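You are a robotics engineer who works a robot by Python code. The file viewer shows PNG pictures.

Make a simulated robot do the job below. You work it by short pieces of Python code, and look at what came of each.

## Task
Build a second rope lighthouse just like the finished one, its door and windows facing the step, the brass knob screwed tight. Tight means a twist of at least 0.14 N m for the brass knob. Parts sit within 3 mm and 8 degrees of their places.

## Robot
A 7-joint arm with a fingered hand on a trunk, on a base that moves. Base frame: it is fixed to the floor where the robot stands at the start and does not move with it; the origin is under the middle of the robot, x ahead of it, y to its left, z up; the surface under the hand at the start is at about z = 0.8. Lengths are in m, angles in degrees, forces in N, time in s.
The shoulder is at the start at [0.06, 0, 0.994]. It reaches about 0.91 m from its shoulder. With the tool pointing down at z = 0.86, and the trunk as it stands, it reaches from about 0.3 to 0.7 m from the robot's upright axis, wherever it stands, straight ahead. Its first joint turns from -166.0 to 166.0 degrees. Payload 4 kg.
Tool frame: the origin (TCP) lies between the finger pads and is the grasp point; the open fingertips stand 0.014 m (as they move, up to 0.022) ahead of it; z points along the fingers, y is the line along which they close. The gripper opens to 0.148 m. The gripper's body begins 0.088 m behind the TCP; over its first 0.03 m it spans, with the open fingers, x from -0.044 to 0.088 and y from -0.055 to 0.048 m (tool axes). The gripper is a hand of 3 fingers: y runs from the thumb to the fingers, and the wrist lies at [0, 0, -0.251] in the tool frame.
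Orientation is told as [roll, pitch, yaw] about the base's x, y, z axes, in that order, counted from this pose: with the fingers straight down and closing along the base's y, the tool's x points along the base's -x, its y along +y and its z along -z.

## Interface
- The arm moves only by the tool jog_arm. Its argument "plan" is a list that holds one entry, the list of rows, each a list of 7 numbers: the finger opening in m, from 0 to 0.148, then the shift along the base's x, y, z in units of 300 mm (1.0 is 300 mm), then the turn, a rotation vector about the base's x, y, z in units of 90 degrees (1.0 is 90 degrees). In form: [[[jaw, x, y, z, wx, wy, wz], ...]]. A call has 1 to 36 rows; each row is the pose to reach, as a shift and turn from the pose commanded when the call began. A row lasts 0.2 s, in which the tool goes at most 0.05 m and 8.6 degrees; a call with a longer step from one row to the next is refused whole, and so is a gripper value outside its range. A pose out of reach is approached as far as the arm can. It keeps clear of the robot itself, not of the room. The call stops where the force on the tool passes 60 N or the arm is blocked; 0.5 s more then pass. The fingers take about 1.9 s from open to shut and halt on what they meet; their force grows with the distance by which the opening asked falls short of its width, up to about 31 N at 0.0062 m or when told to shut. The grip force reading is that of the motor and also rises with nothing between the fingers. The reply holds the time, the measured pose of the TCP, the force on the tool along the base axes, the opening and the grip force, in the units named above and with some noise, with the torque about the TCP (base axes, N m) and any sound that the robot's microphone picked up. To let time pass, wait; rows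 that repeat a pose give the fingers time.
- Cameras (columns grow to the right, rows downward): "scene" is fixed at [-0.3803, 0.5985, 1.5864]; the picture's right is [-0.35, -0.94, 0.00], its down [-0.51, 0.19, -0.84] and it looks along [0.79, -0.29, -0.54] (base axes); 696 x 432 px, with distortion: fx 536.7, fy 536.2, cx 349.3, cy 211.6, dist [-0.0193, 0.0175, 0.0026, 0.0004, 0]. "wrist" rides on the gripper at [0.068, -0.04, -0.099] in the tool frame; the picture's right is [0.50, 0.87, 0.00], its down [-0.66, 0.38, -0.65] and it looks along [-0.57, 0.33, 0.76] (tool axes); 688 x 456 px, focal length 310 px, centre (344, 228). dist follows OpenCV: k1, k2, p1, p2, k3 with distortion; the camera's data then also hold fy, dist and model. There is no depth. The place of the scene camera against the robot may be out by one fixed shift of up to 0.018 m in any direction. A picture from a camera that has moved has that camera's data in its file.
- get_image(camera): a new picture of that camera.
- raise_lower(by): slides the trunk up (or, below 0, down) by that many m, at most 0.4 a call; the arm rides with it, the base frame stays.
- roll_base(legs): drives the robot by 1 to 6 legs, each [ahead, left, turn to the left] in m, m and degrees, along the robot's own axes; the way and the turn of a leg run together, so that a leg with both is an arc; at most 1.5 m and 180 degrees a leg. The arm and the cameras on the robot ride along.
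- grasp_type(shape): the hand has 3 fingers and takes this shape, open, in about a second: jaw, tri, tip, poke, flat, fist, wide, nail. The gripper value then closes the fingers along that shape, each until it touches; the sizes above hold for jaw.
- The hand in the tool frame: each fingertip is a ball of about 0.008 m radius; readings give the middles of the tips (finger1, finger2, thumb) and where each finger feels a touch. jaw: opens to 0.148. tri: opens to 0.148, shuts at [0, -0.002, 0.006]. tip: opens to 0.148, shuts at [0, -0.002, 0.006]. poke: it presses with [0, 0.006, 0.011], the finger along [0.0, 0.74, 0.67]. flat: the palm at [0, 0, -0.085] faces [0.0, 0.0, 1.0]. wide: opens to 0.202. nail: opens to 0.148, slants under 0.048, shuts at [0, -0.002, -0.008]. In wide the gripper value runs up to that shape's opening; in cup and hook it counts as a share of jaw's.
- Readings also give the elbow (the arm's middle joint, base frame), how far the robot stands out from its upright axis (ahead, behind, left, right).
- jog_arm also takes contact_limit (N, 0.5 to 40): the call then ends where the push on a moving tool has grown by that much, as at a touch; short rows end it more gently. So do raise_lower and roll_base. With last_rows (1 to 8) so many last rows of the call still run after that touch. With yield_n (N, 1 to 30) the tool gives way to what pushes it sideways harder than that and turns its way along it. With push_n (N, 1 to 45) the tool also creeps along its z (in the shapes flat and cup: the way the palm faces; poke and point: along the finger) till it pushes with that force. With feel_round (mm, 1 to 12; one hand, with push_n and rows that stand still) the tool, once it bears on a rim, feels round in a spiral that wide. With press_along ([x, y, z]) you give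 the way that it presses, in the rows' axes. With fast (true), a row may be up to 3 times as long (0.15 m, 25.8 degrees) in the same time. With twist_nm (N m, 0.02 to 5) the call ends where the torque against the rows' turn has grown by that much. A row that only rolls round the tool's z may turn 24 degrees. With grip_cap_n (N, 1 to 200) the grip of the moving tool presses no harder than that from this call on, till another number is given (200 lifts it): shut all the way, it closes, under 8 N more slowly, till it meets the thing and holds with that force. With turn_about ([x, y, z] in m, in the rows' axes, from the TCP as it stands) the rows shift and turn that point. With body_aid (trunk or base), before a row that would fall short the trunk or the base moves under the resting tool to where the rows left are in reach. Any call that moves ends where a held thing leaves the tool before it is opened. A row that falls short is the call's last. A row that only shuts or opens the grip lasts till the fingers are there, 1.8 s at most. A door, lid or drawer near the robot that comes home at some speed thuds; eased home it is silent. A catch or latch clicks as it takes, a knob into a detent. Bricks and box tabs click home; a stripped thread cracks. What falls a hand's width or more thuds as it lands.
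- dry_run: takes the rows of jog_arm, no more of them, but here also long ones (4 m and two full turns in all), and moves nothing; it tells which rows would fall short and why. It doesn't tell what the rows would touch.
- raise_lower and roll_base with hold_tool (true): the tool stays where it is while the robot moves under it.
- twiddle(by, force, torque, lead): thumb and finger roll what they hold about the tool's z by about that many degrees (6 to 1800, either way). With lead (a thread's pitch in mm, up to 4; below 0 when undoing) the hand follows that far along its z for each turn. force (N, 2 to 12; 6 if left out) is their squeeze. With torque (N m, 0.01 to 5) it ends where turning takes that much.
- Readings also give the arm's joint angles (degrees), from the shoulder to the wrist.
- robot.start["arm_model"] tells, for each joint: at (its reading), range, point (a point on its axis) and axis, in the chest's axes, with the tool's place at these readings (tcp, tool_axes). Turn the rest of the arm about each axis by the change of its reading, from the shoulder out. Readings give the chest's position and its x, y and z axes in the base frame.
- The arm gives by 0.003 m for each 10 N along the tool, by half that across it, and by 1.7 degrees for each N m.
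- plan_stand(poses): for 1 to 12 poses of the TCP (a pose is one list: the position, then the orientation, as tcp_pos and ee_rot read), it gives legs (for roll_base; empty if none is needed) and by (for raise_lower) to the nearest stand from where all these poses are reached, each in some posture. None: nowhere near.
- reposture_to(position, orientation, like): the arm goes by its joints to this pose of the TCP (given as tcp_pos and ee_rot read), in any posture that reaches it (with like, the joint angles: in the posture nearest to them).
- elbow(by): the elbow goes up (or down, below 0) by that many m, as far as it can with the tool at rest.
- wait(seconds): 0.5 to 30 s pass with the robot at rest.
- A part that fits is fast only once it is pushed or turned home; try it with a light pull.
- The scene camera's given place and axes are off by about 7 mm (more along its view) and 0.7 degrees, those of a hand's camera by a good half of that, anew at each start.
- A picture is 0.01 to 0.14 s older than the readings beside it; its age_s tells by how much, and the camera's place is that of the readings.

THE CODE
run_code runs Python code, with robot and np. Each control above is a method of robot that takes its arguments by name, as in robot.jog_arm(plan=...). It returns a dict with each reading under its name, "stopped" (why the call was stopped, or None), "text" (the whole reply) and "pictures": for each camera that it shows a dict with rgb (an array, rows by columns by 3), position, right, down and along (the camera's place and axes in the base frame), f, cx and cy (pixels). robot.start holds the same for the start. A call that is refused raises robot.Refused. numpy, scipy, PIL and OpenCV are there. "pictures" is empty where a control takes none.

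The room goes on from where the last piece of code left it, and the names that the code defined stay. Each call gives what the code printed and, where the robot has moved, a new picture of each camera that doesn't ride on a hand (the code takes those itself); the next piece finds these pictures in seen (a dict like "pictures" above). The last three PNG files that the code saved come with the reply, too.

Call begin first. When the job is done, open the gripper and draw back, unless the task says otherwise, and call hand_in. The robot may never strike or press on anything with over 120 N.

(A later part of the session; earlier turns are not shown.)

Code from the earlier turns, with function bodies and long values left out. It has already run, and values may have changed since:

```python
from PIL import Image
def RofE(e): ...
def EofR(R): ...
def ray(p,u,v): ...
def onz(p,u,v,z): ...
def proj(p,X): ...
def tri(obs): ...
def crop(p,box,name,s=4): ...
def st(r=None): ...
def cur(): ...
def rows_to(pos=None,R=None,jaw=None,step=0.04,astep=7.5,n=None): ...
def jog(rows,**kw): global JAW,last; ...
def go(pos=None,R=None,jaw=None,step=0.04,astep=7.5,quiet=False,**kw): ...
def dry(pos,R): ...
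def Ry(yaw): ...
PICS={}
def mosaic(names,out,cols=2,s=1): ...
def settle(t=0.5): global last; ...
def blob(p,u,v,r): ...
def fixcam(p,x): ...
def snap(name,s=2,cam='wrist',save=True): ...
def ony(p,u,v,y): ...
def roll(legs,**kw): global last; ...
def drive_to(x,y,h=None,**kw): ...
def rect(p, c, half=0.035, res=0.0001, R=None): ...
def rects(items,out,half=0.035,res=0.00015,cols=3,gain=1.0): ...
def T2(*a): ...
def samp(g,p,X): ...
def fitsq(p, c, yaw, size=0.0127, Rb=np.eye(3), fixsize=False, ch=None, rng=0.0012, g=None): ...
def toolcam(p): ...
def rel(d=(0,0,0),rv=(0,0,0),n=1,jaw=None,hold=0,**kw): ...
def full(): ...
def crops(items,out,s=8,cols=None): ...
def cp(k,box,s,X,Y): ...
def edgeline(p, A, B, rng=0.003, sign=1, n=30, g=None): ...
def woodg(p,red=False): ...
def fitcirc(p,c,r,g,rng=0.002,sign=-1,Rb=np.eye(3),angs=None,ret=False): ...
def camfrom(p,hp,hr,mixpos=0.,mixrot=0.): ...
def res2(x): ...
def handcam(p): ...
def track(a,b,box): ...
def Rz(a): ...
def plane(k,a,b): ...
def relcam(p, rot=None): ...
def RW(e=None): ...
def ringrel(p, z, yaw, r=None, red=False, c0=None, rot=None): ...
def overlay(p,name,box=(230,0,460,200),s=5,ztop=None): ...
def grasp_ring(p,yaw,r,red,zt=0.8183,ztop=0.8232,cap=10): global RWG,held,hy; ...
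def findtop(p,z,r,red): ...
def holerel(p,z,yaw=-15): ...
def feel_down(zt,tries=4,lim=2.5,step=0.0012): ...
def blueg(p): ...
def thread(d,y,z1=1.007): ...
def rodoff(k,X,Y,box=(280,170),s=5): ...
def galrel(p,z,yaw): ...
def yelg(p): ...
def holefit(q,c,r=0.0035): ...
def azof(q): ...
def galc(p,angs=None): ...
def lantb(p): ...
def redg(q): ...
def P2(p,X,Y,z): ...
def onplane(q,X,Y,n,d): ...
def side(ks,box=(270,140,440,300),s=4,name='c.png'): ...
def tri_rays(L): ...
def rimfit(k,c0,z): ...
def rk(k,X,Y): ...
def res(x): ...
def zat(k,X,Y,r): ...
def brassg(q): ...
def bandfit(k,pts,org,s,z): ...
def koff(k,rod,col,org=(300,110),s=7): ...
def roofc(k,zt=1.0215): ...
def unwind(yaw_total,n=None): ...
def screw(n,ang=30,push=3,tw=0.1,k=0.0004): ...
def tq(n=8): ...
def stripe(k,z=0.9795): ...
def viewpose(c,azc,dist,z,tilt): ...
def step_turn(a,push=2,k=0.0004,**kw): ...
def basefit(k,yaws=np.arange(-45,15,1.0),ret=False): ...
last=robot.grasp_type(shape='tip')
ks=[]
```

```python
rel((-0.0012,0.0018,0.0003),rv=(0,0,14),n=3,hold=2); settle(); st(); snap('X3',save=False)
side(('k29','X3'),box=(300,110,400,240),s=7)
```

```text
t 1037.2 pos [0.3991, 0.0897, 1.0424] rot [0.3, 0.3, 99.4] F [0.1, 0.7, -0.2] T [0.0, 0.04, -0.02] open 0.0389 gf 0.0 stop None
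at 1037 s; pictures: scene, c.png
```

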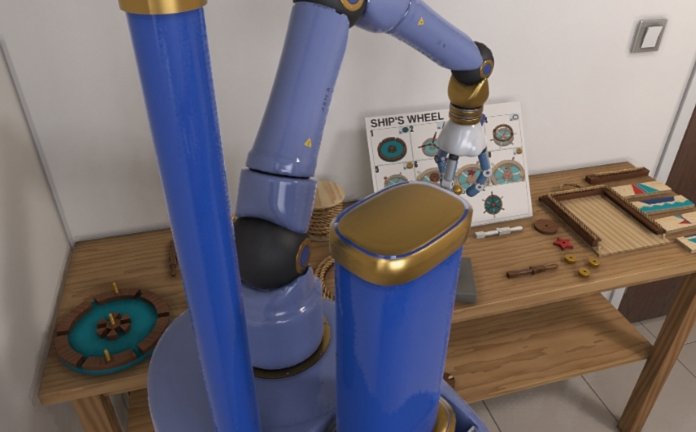

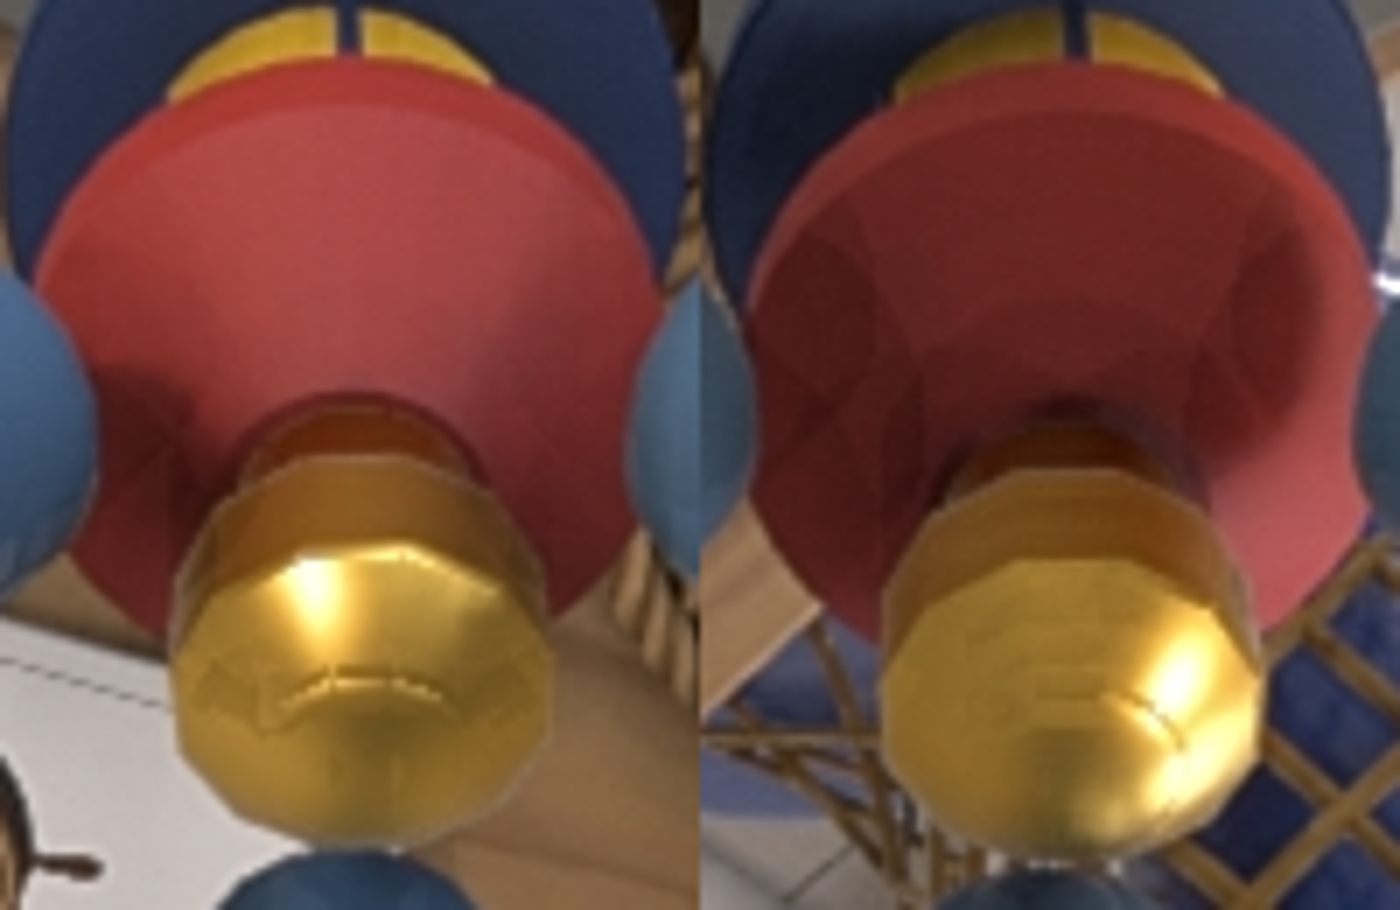

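```python
rel((-0.0007,-0.0001,0),n=1,hold=1); settle(); snap('Y0',save=False)
rel((0,0,0),n=1,jaw=0.0,hold=5,grip_cap_n=12); settle(); st(); print(last['mean force'])
try:
    for a in (-7,-5,-4,-4,-4):
        step_turn(a,push=4,twist_nm=0.15); t1=last['wrist_torque'][2]; settle(); t2=last['wrist_torque'][2]; print('   ',t1,t2,last['opening'])
        if (t1+t2)/2>=0.175 or last['opening']<0.014: break
    settle(); print('   ',last['wrist_torque'][2],last['opening'])
finally:
    rel((0,0,0),n=1,jaw=0.04,hold=1); st()
go(np.array(PICS['Y0']['state']['tcp_pos']),Ry(99.4)); settle(); snap('Y1',save=False)
for k in ('Y0','Y1'): b=basefit(k,np.arange(-38,-18,1.5)); s=stripe(k)[0]; print(k,b,s,round((s-b[0][2])%60,1))
side(('Y0','Y1'),box=(300,110,400,240),s=7)
```

```text
t 1040.7 pos [0.3991, 0.0895, 1.0421] rot [0.3, 0.3, 99.4] F [2.4, 1.4, 0.2] T [0.04, -0.05, 0.05] open 0.0144 gf 12.2 stop None
[2.2, 0.99, 0.38]
[0.3993, 0.0902, 1.0415] 92.6 j7 100.7 F [0.5, 0.79, 4.77] Tz 0.07 gf 12.8 None
    0.07 0.09 0.0147
[0.3992, 0.0901, 1.0411] 87.8 j7 105.2 F [0.88, 0.09, 3.92] Tz 0.13 gf 12.1 None
    0.13 0.15 0.0154
[0.3994, 0.0902, 1.0412] 84.0 j7 108.8 F [0.43, -0.34, 4.56] Tz 0.2 gf 11.6 None
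    0.2 0.06 0.0143
[0.4047, 0.0908, 1.0405] 79.6 j7 112.7 F [3.97, 0.86, 1.81] Tz -0.05 gf 12.0 stopped in row 4: the held thing left the tool; the commanded pose is now the measured one
    -0.05 0.03 0.0002
    -0.01 0.0002
t 1049.2 pos [0.4016, 0.0895, 1.0413] rot [0.1, 0.3, 79.6] F [-0.1, -0.5, -0.1] T [0.0, 0.01, -0.04] open 0.0409 gf 0.2 stop None
t 1050.2 pos [0.3995, 0.0909, 1.0425] rot [0.0, -0.1, 99.6] F [0.1, -0.3, 0.7] T [-0.03, 0.0, -0.01] open 0.0408 gf 0.0 stop None
Y0 (array([ -3.2,  -1.5, -24.7]), np.float64(4.98)) 4.3 29.0
Y1 (array([ -5.8,   0.3, -24.4]), np.float64(4.68)) 20.2 44.6
at 1051 s; pictures: scene, c.png
```

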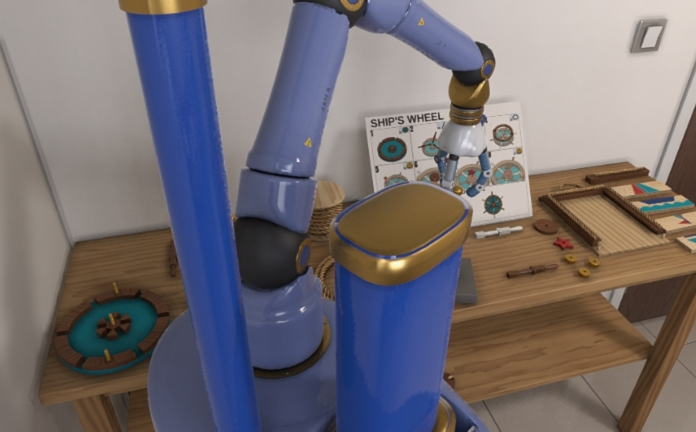

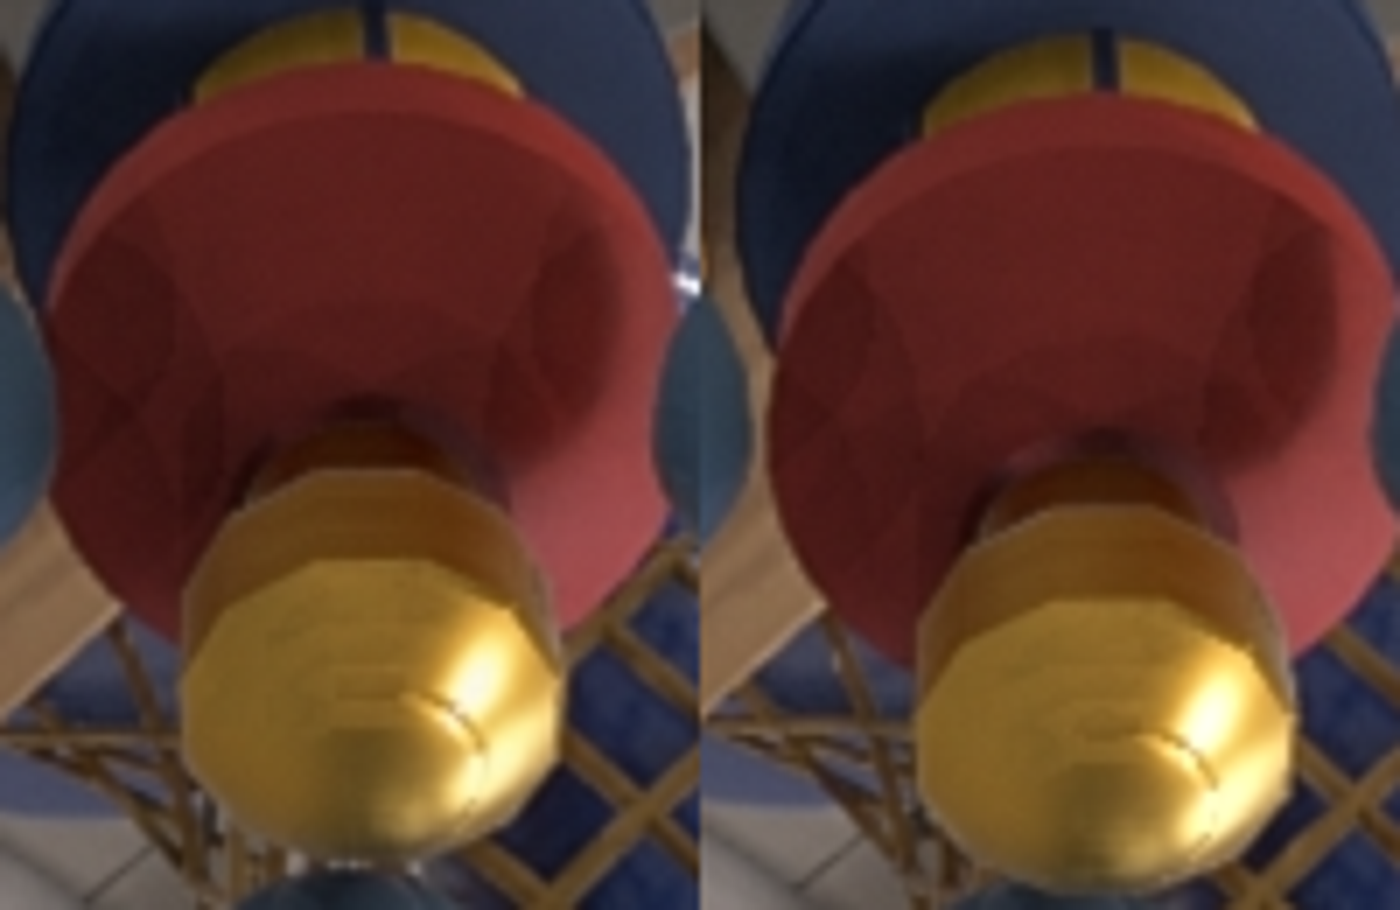

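```python
rel((0,0,0),n=1,jaw=0.06,hold=1); rel((0,0,0.07),n=7,hold=1); st()
unwind(140); print(last['joint angles'],last['ee_rot'])
POST3=np.array([0.3985,0.0895])
go((0.30,0.13,1.11),Ry(-54),jaw=0.125,step=0.03)
P,R=viewpose(POST3,155.5,0.15,1.035,35); r=dry(P,R)
go(P+[0,0,0.06],R,step=0.02,astep=5); go(P,R,step=0.015); settle(); st(); print(last['joint angles'],last['elbow'])
p=snap('F1',save=False)
a=np.concatenate([PICS[k]['rgb'][0:300,275:425][::-1,::-1] for k in ('F0','F1')],1); Image.fromarray(a).resize((a.shape[1]*4,a.shape[0]*4),Image.BICUBIC).save('c.png')
```

```text
t 1053.5 pos [0.3996, 0.0907, 1.1113] rot [0.0, 0.0, 99.5] F [1.0, -0.6, -0.2] T [-0.02, 0.02, 0.05] open 0.0596 gf 0.1 stop None
[83.3, 19.5, -7.4, 93.4, 2.6, 67.3, -35.6] [-0.1, -0.1, -120.6]
t 1058.5 pos [0.3005, 0.1296, 1.1102] rot [0.0, 0.1, -54.0] F [1.0, 1.0, 0.4] T [0.01, -0.01, 0.0] open 0.1244 gf 0.0 stop None
would fall short: row 8 (row 8: joint 7 at its end (1 is at the shoulder); short by 0.009 m and 4.0 degrees; another posture of the arm reaches the last pose; with body_aid the robot looks for a place from which the rows are in reach)
fingertips at the last pose, as now bent (base frame): [[0.264, 0.218, 1.009], [0.317, 0.126, 1.07], [0.214, 0.107, 1.009]]
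t 1060.6 pos [0.2604, 0.1498, 1.0951] rot [19.5, -30.0, -59.8] F [0.8, 0.3, 0.4] T [-0.03, 0.02, 0.01] open 0.1244 gf 0.0 stop None
t 1064.2 pos [0.2623, 0.1535, 1.0341] rot [19.3, -29.6, -59.5] F [-0.1, -0.2, -0.8] T [0.02, 0.01, 0.01] open 0.1244 gf 0.1 stop None
t 1064.7 pos [0.2622, 0.1536, 1.0342] rot [19.3, -29.5, -59.7] F [0.2, 0.1, 0.0] T [-0.02, -0.01, 0.0] open 0.1244 gf 0.1 stop None
[20.1, -32.4, -95.8, 136.8, 0.9, 26.9, -131.8] [0.0209, 0.4515, 1.4312]
at 1065 s; pictures: scene, c.png
```

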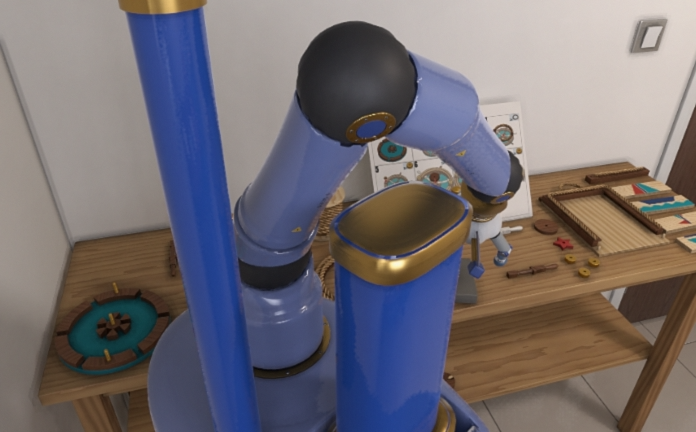

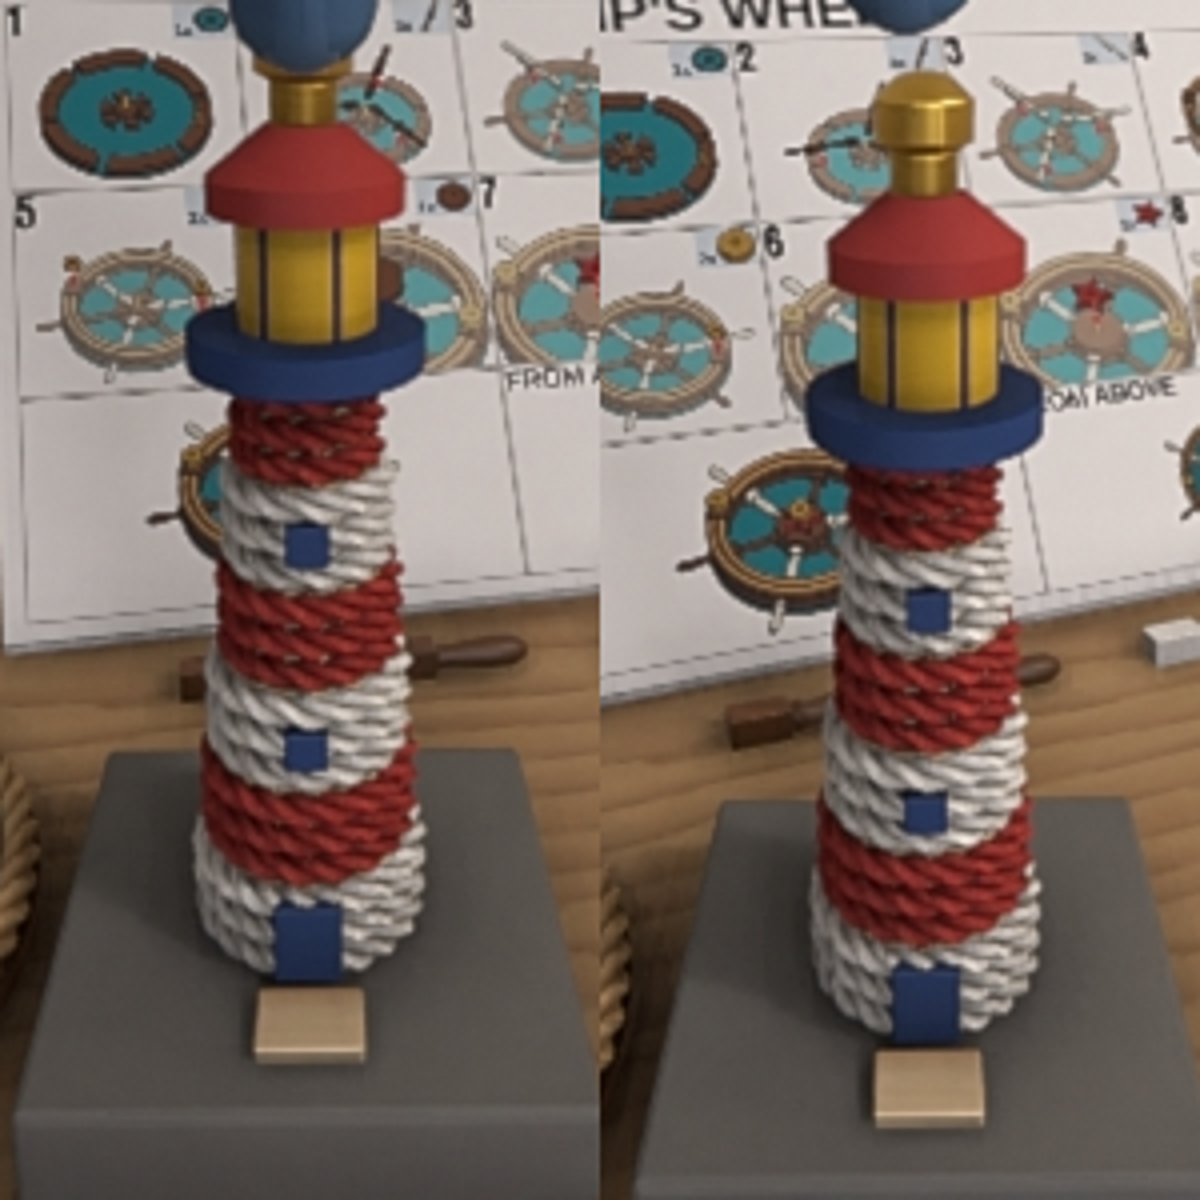

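```python
go(P+[0,0,0.09],R,step=0.02)
go((0.33,0.17,1.19),Ry(-50),step=0.025,astep=5)
go((0.46,0.40,1.20),Ry(-10),step=0.03,astep=5)
go((0.51,0.60,1.20),Ry(20),jaw=0.148,step=0.03,astep=5); print(last['joint angles'],last['elbow'],last['stands out'])
drive_to(0.128,0.42); drive_to(0.09,0.30)
assert not last['stopped']
drive_to(last['robot x, y, heading'][0],last['robot x, y, heading'][1],0)
```

```text
t 1066.1 pos [0.2625, 0.152, 1.125] rot [19.2, -30.0, -59.7] F [0.4, 0.0, 0.1] T [0.04, 0.02, 0.02] open 0.1244 gf 0.1 stop None
t 1068.1 pos [0.3294, 0.1701, 1.1899] rot [0.0, 0.2, -49.9] F [-0.3, 0.1, 0.7] T [-0.02, 0.01, 0.03] open 0.1244 gf 0.0 stop None
t 1070.3 pos [0.4613, 0.3989, 1.2008] rot [0.1, 0.2, -10.2] F [0.5, 0.5, 0.8] T [-0.01, 0.0, 0.0] open 0.1244 gf 0.0 stop None
t 1072.2 pos [0.5087, 0.6017, 1.199] rot [-0.1, 0.0, 20.3] F [-1.0, 0.5, 0.2] T [0.03, -0.02, 0.0] open 0.1481 gf 0.1 stop None
[-1.1, -5.9, -7.7, 108.9, -0.9, 76.9, -91.5] [0.2016, 0.4993, 1.4888] [0.469, 0.306, 0.331, 0.328]
t 1073.6 pos [0.4894, 0.5459, 1.1989] rot [0.1, -0.1, 20.2] F [0.1, 0.2, 0.3] T [-0.01, 0.0, -0.01] open 0.1481 gf 0.0 stop None
base [0.1288, 0.4197, 25.3] [-0.584, 0.006]
t 1075.5 pos [0.4493, 0.4254, 1.2] rot [0.1, -0.1, 20.2] F [-0.1, 0.5, 0.1] T [-0.01, -0.01, 0.02] open 0.1481 gf 0.1 stop None
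base [0.0851, 0.2976, 25.1] [-0.584, 0.006]
t 1077.1 pos [0.4663, 0.259, 1.1992] rot [0.0, -0.1, -4.9] F [-0.1, -0.3, 0.1] T [0.02, -0.03, 0.02] open 0.1481 gf 0.0 stop None
base [0.0858, 0.2998, 0.2] [-0.584, 0.006]
at 1077 s; pictures: scene
```

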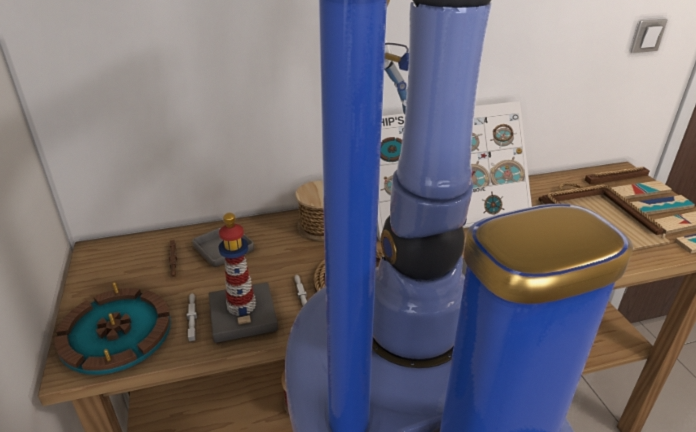

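```python
drive_to(0.02,0.21); drive_to(0.0,0.0)
settle(1.0); s=snap('Z',cam='scene',save=False); w=snap('Zw')
a0=robot.start['pictures']['scene']['rgb']
a=np.concatenate([a0[90:400],s['rgb'][90:400]],0); Image.fromarray(a).resize((a.shape[1]*2,a.shape[0]*2),Image.BICUBIC).save('c.png'); st()
```

```text
t 1078.7 pos [0.4002, 0.1679, 1.1989] rot [0.0, -0.1, -4.9] F [0.4, 0.7, -0.1] T [0.0, -0.03, 0.0] open 0.1481 gf 0.1 stop None
base [0.0176, 0.2128, 0.1] [-0.584, 0.006]
t 1080.7 pos [0.3817, -0.0466, 1.1993] rot [-0.1, -0.1, -4.9] F [-0.4, -0.2, 0.3] T [-0.03, 0.03, -0.01] open 0.1481 gf 0.1 stop None
base [0.0024, -0.0081, -0.2] [-0.584, 0.006]
t 1081.7 pos [0.3827, -0.0468, 1.1999] rot [0.0, -0.1, -4.9] F [0.5, 0.2, 0.1] T [-0.03, -0.01, -0.01] open 0.1481 gf 0.1 stop None
at 1082 s; pictures: scene, Zw.png, c.png
```

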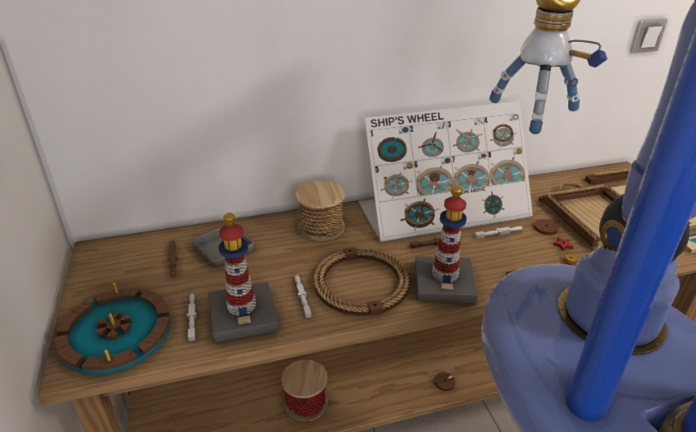

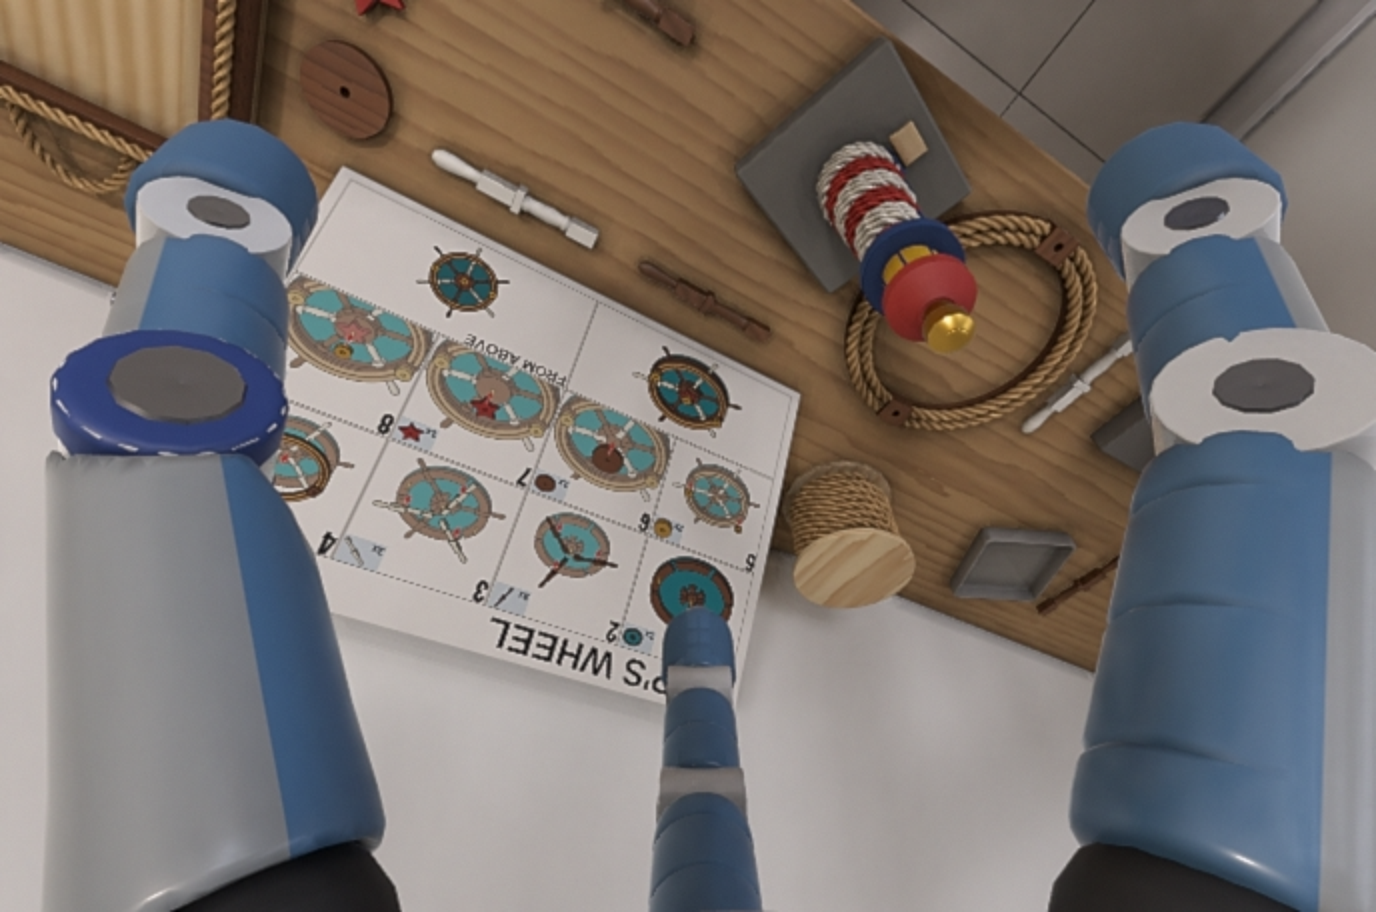

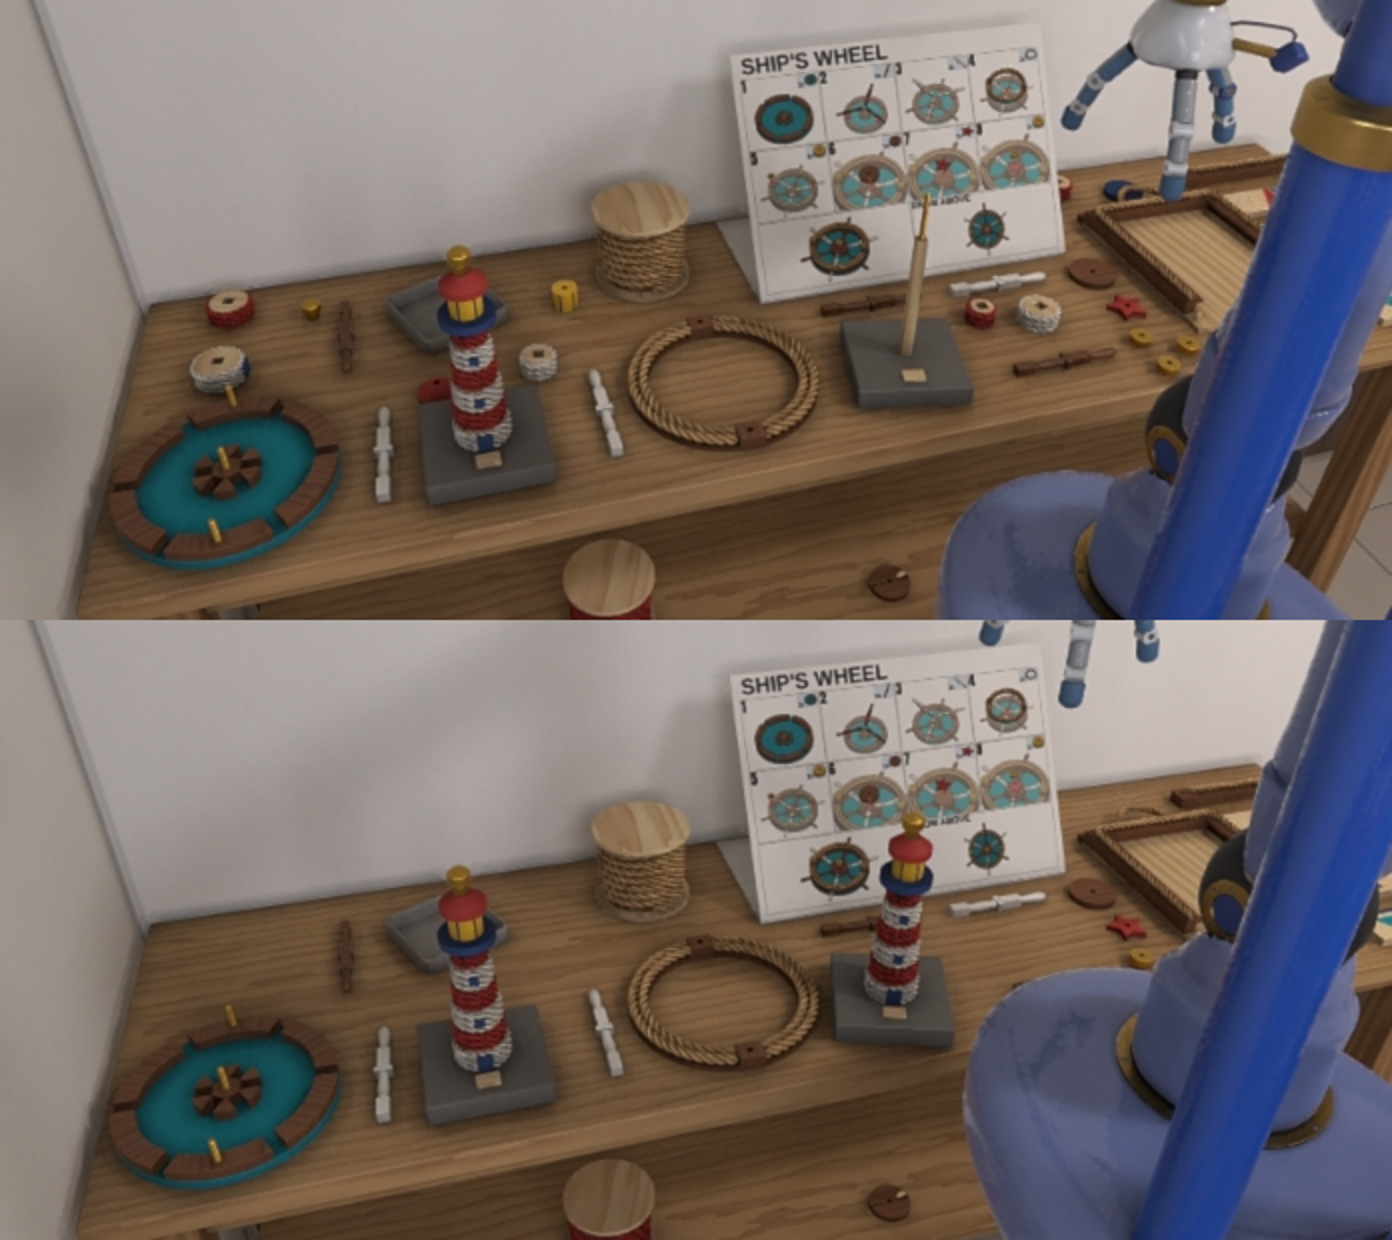

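```python
S=robot.start['pictures']['scene']
def cs(L,dy): return np.array([onz(S,X/2-.5,(Y-dy)/2+90-.5,0.824)[:2] for X,Y in L])
A=cs([(857,390),(972,386),(945,319),(841,322)],0); B=cs([(835,1028),(954,1030),(939,957),(832,954)],620)
for n,C in (('start',A),('end',B)):
    e=(C[0]-C[1])+(C[3]-C[2]); print(n,C.mean(0).round(4),round(np.degrees(np.arctan2(e[1],e[0]))-90,1))
print('shift',np.linalg.norm(A.mean(0)-B.mean(0)).round(4)); print(last['opening'],last['tcp_pos'])
```

```text
start [0.4318 0.0527] -17.4
end [0.4095 0.0825] -22.3
shift 0.0372
0.1481 [0.3827, -0.0468, 1.1999]
at 1082 s; pictures: none, as the robot has not moved
```

Request:
hand_in()

```text
Handed in.
```

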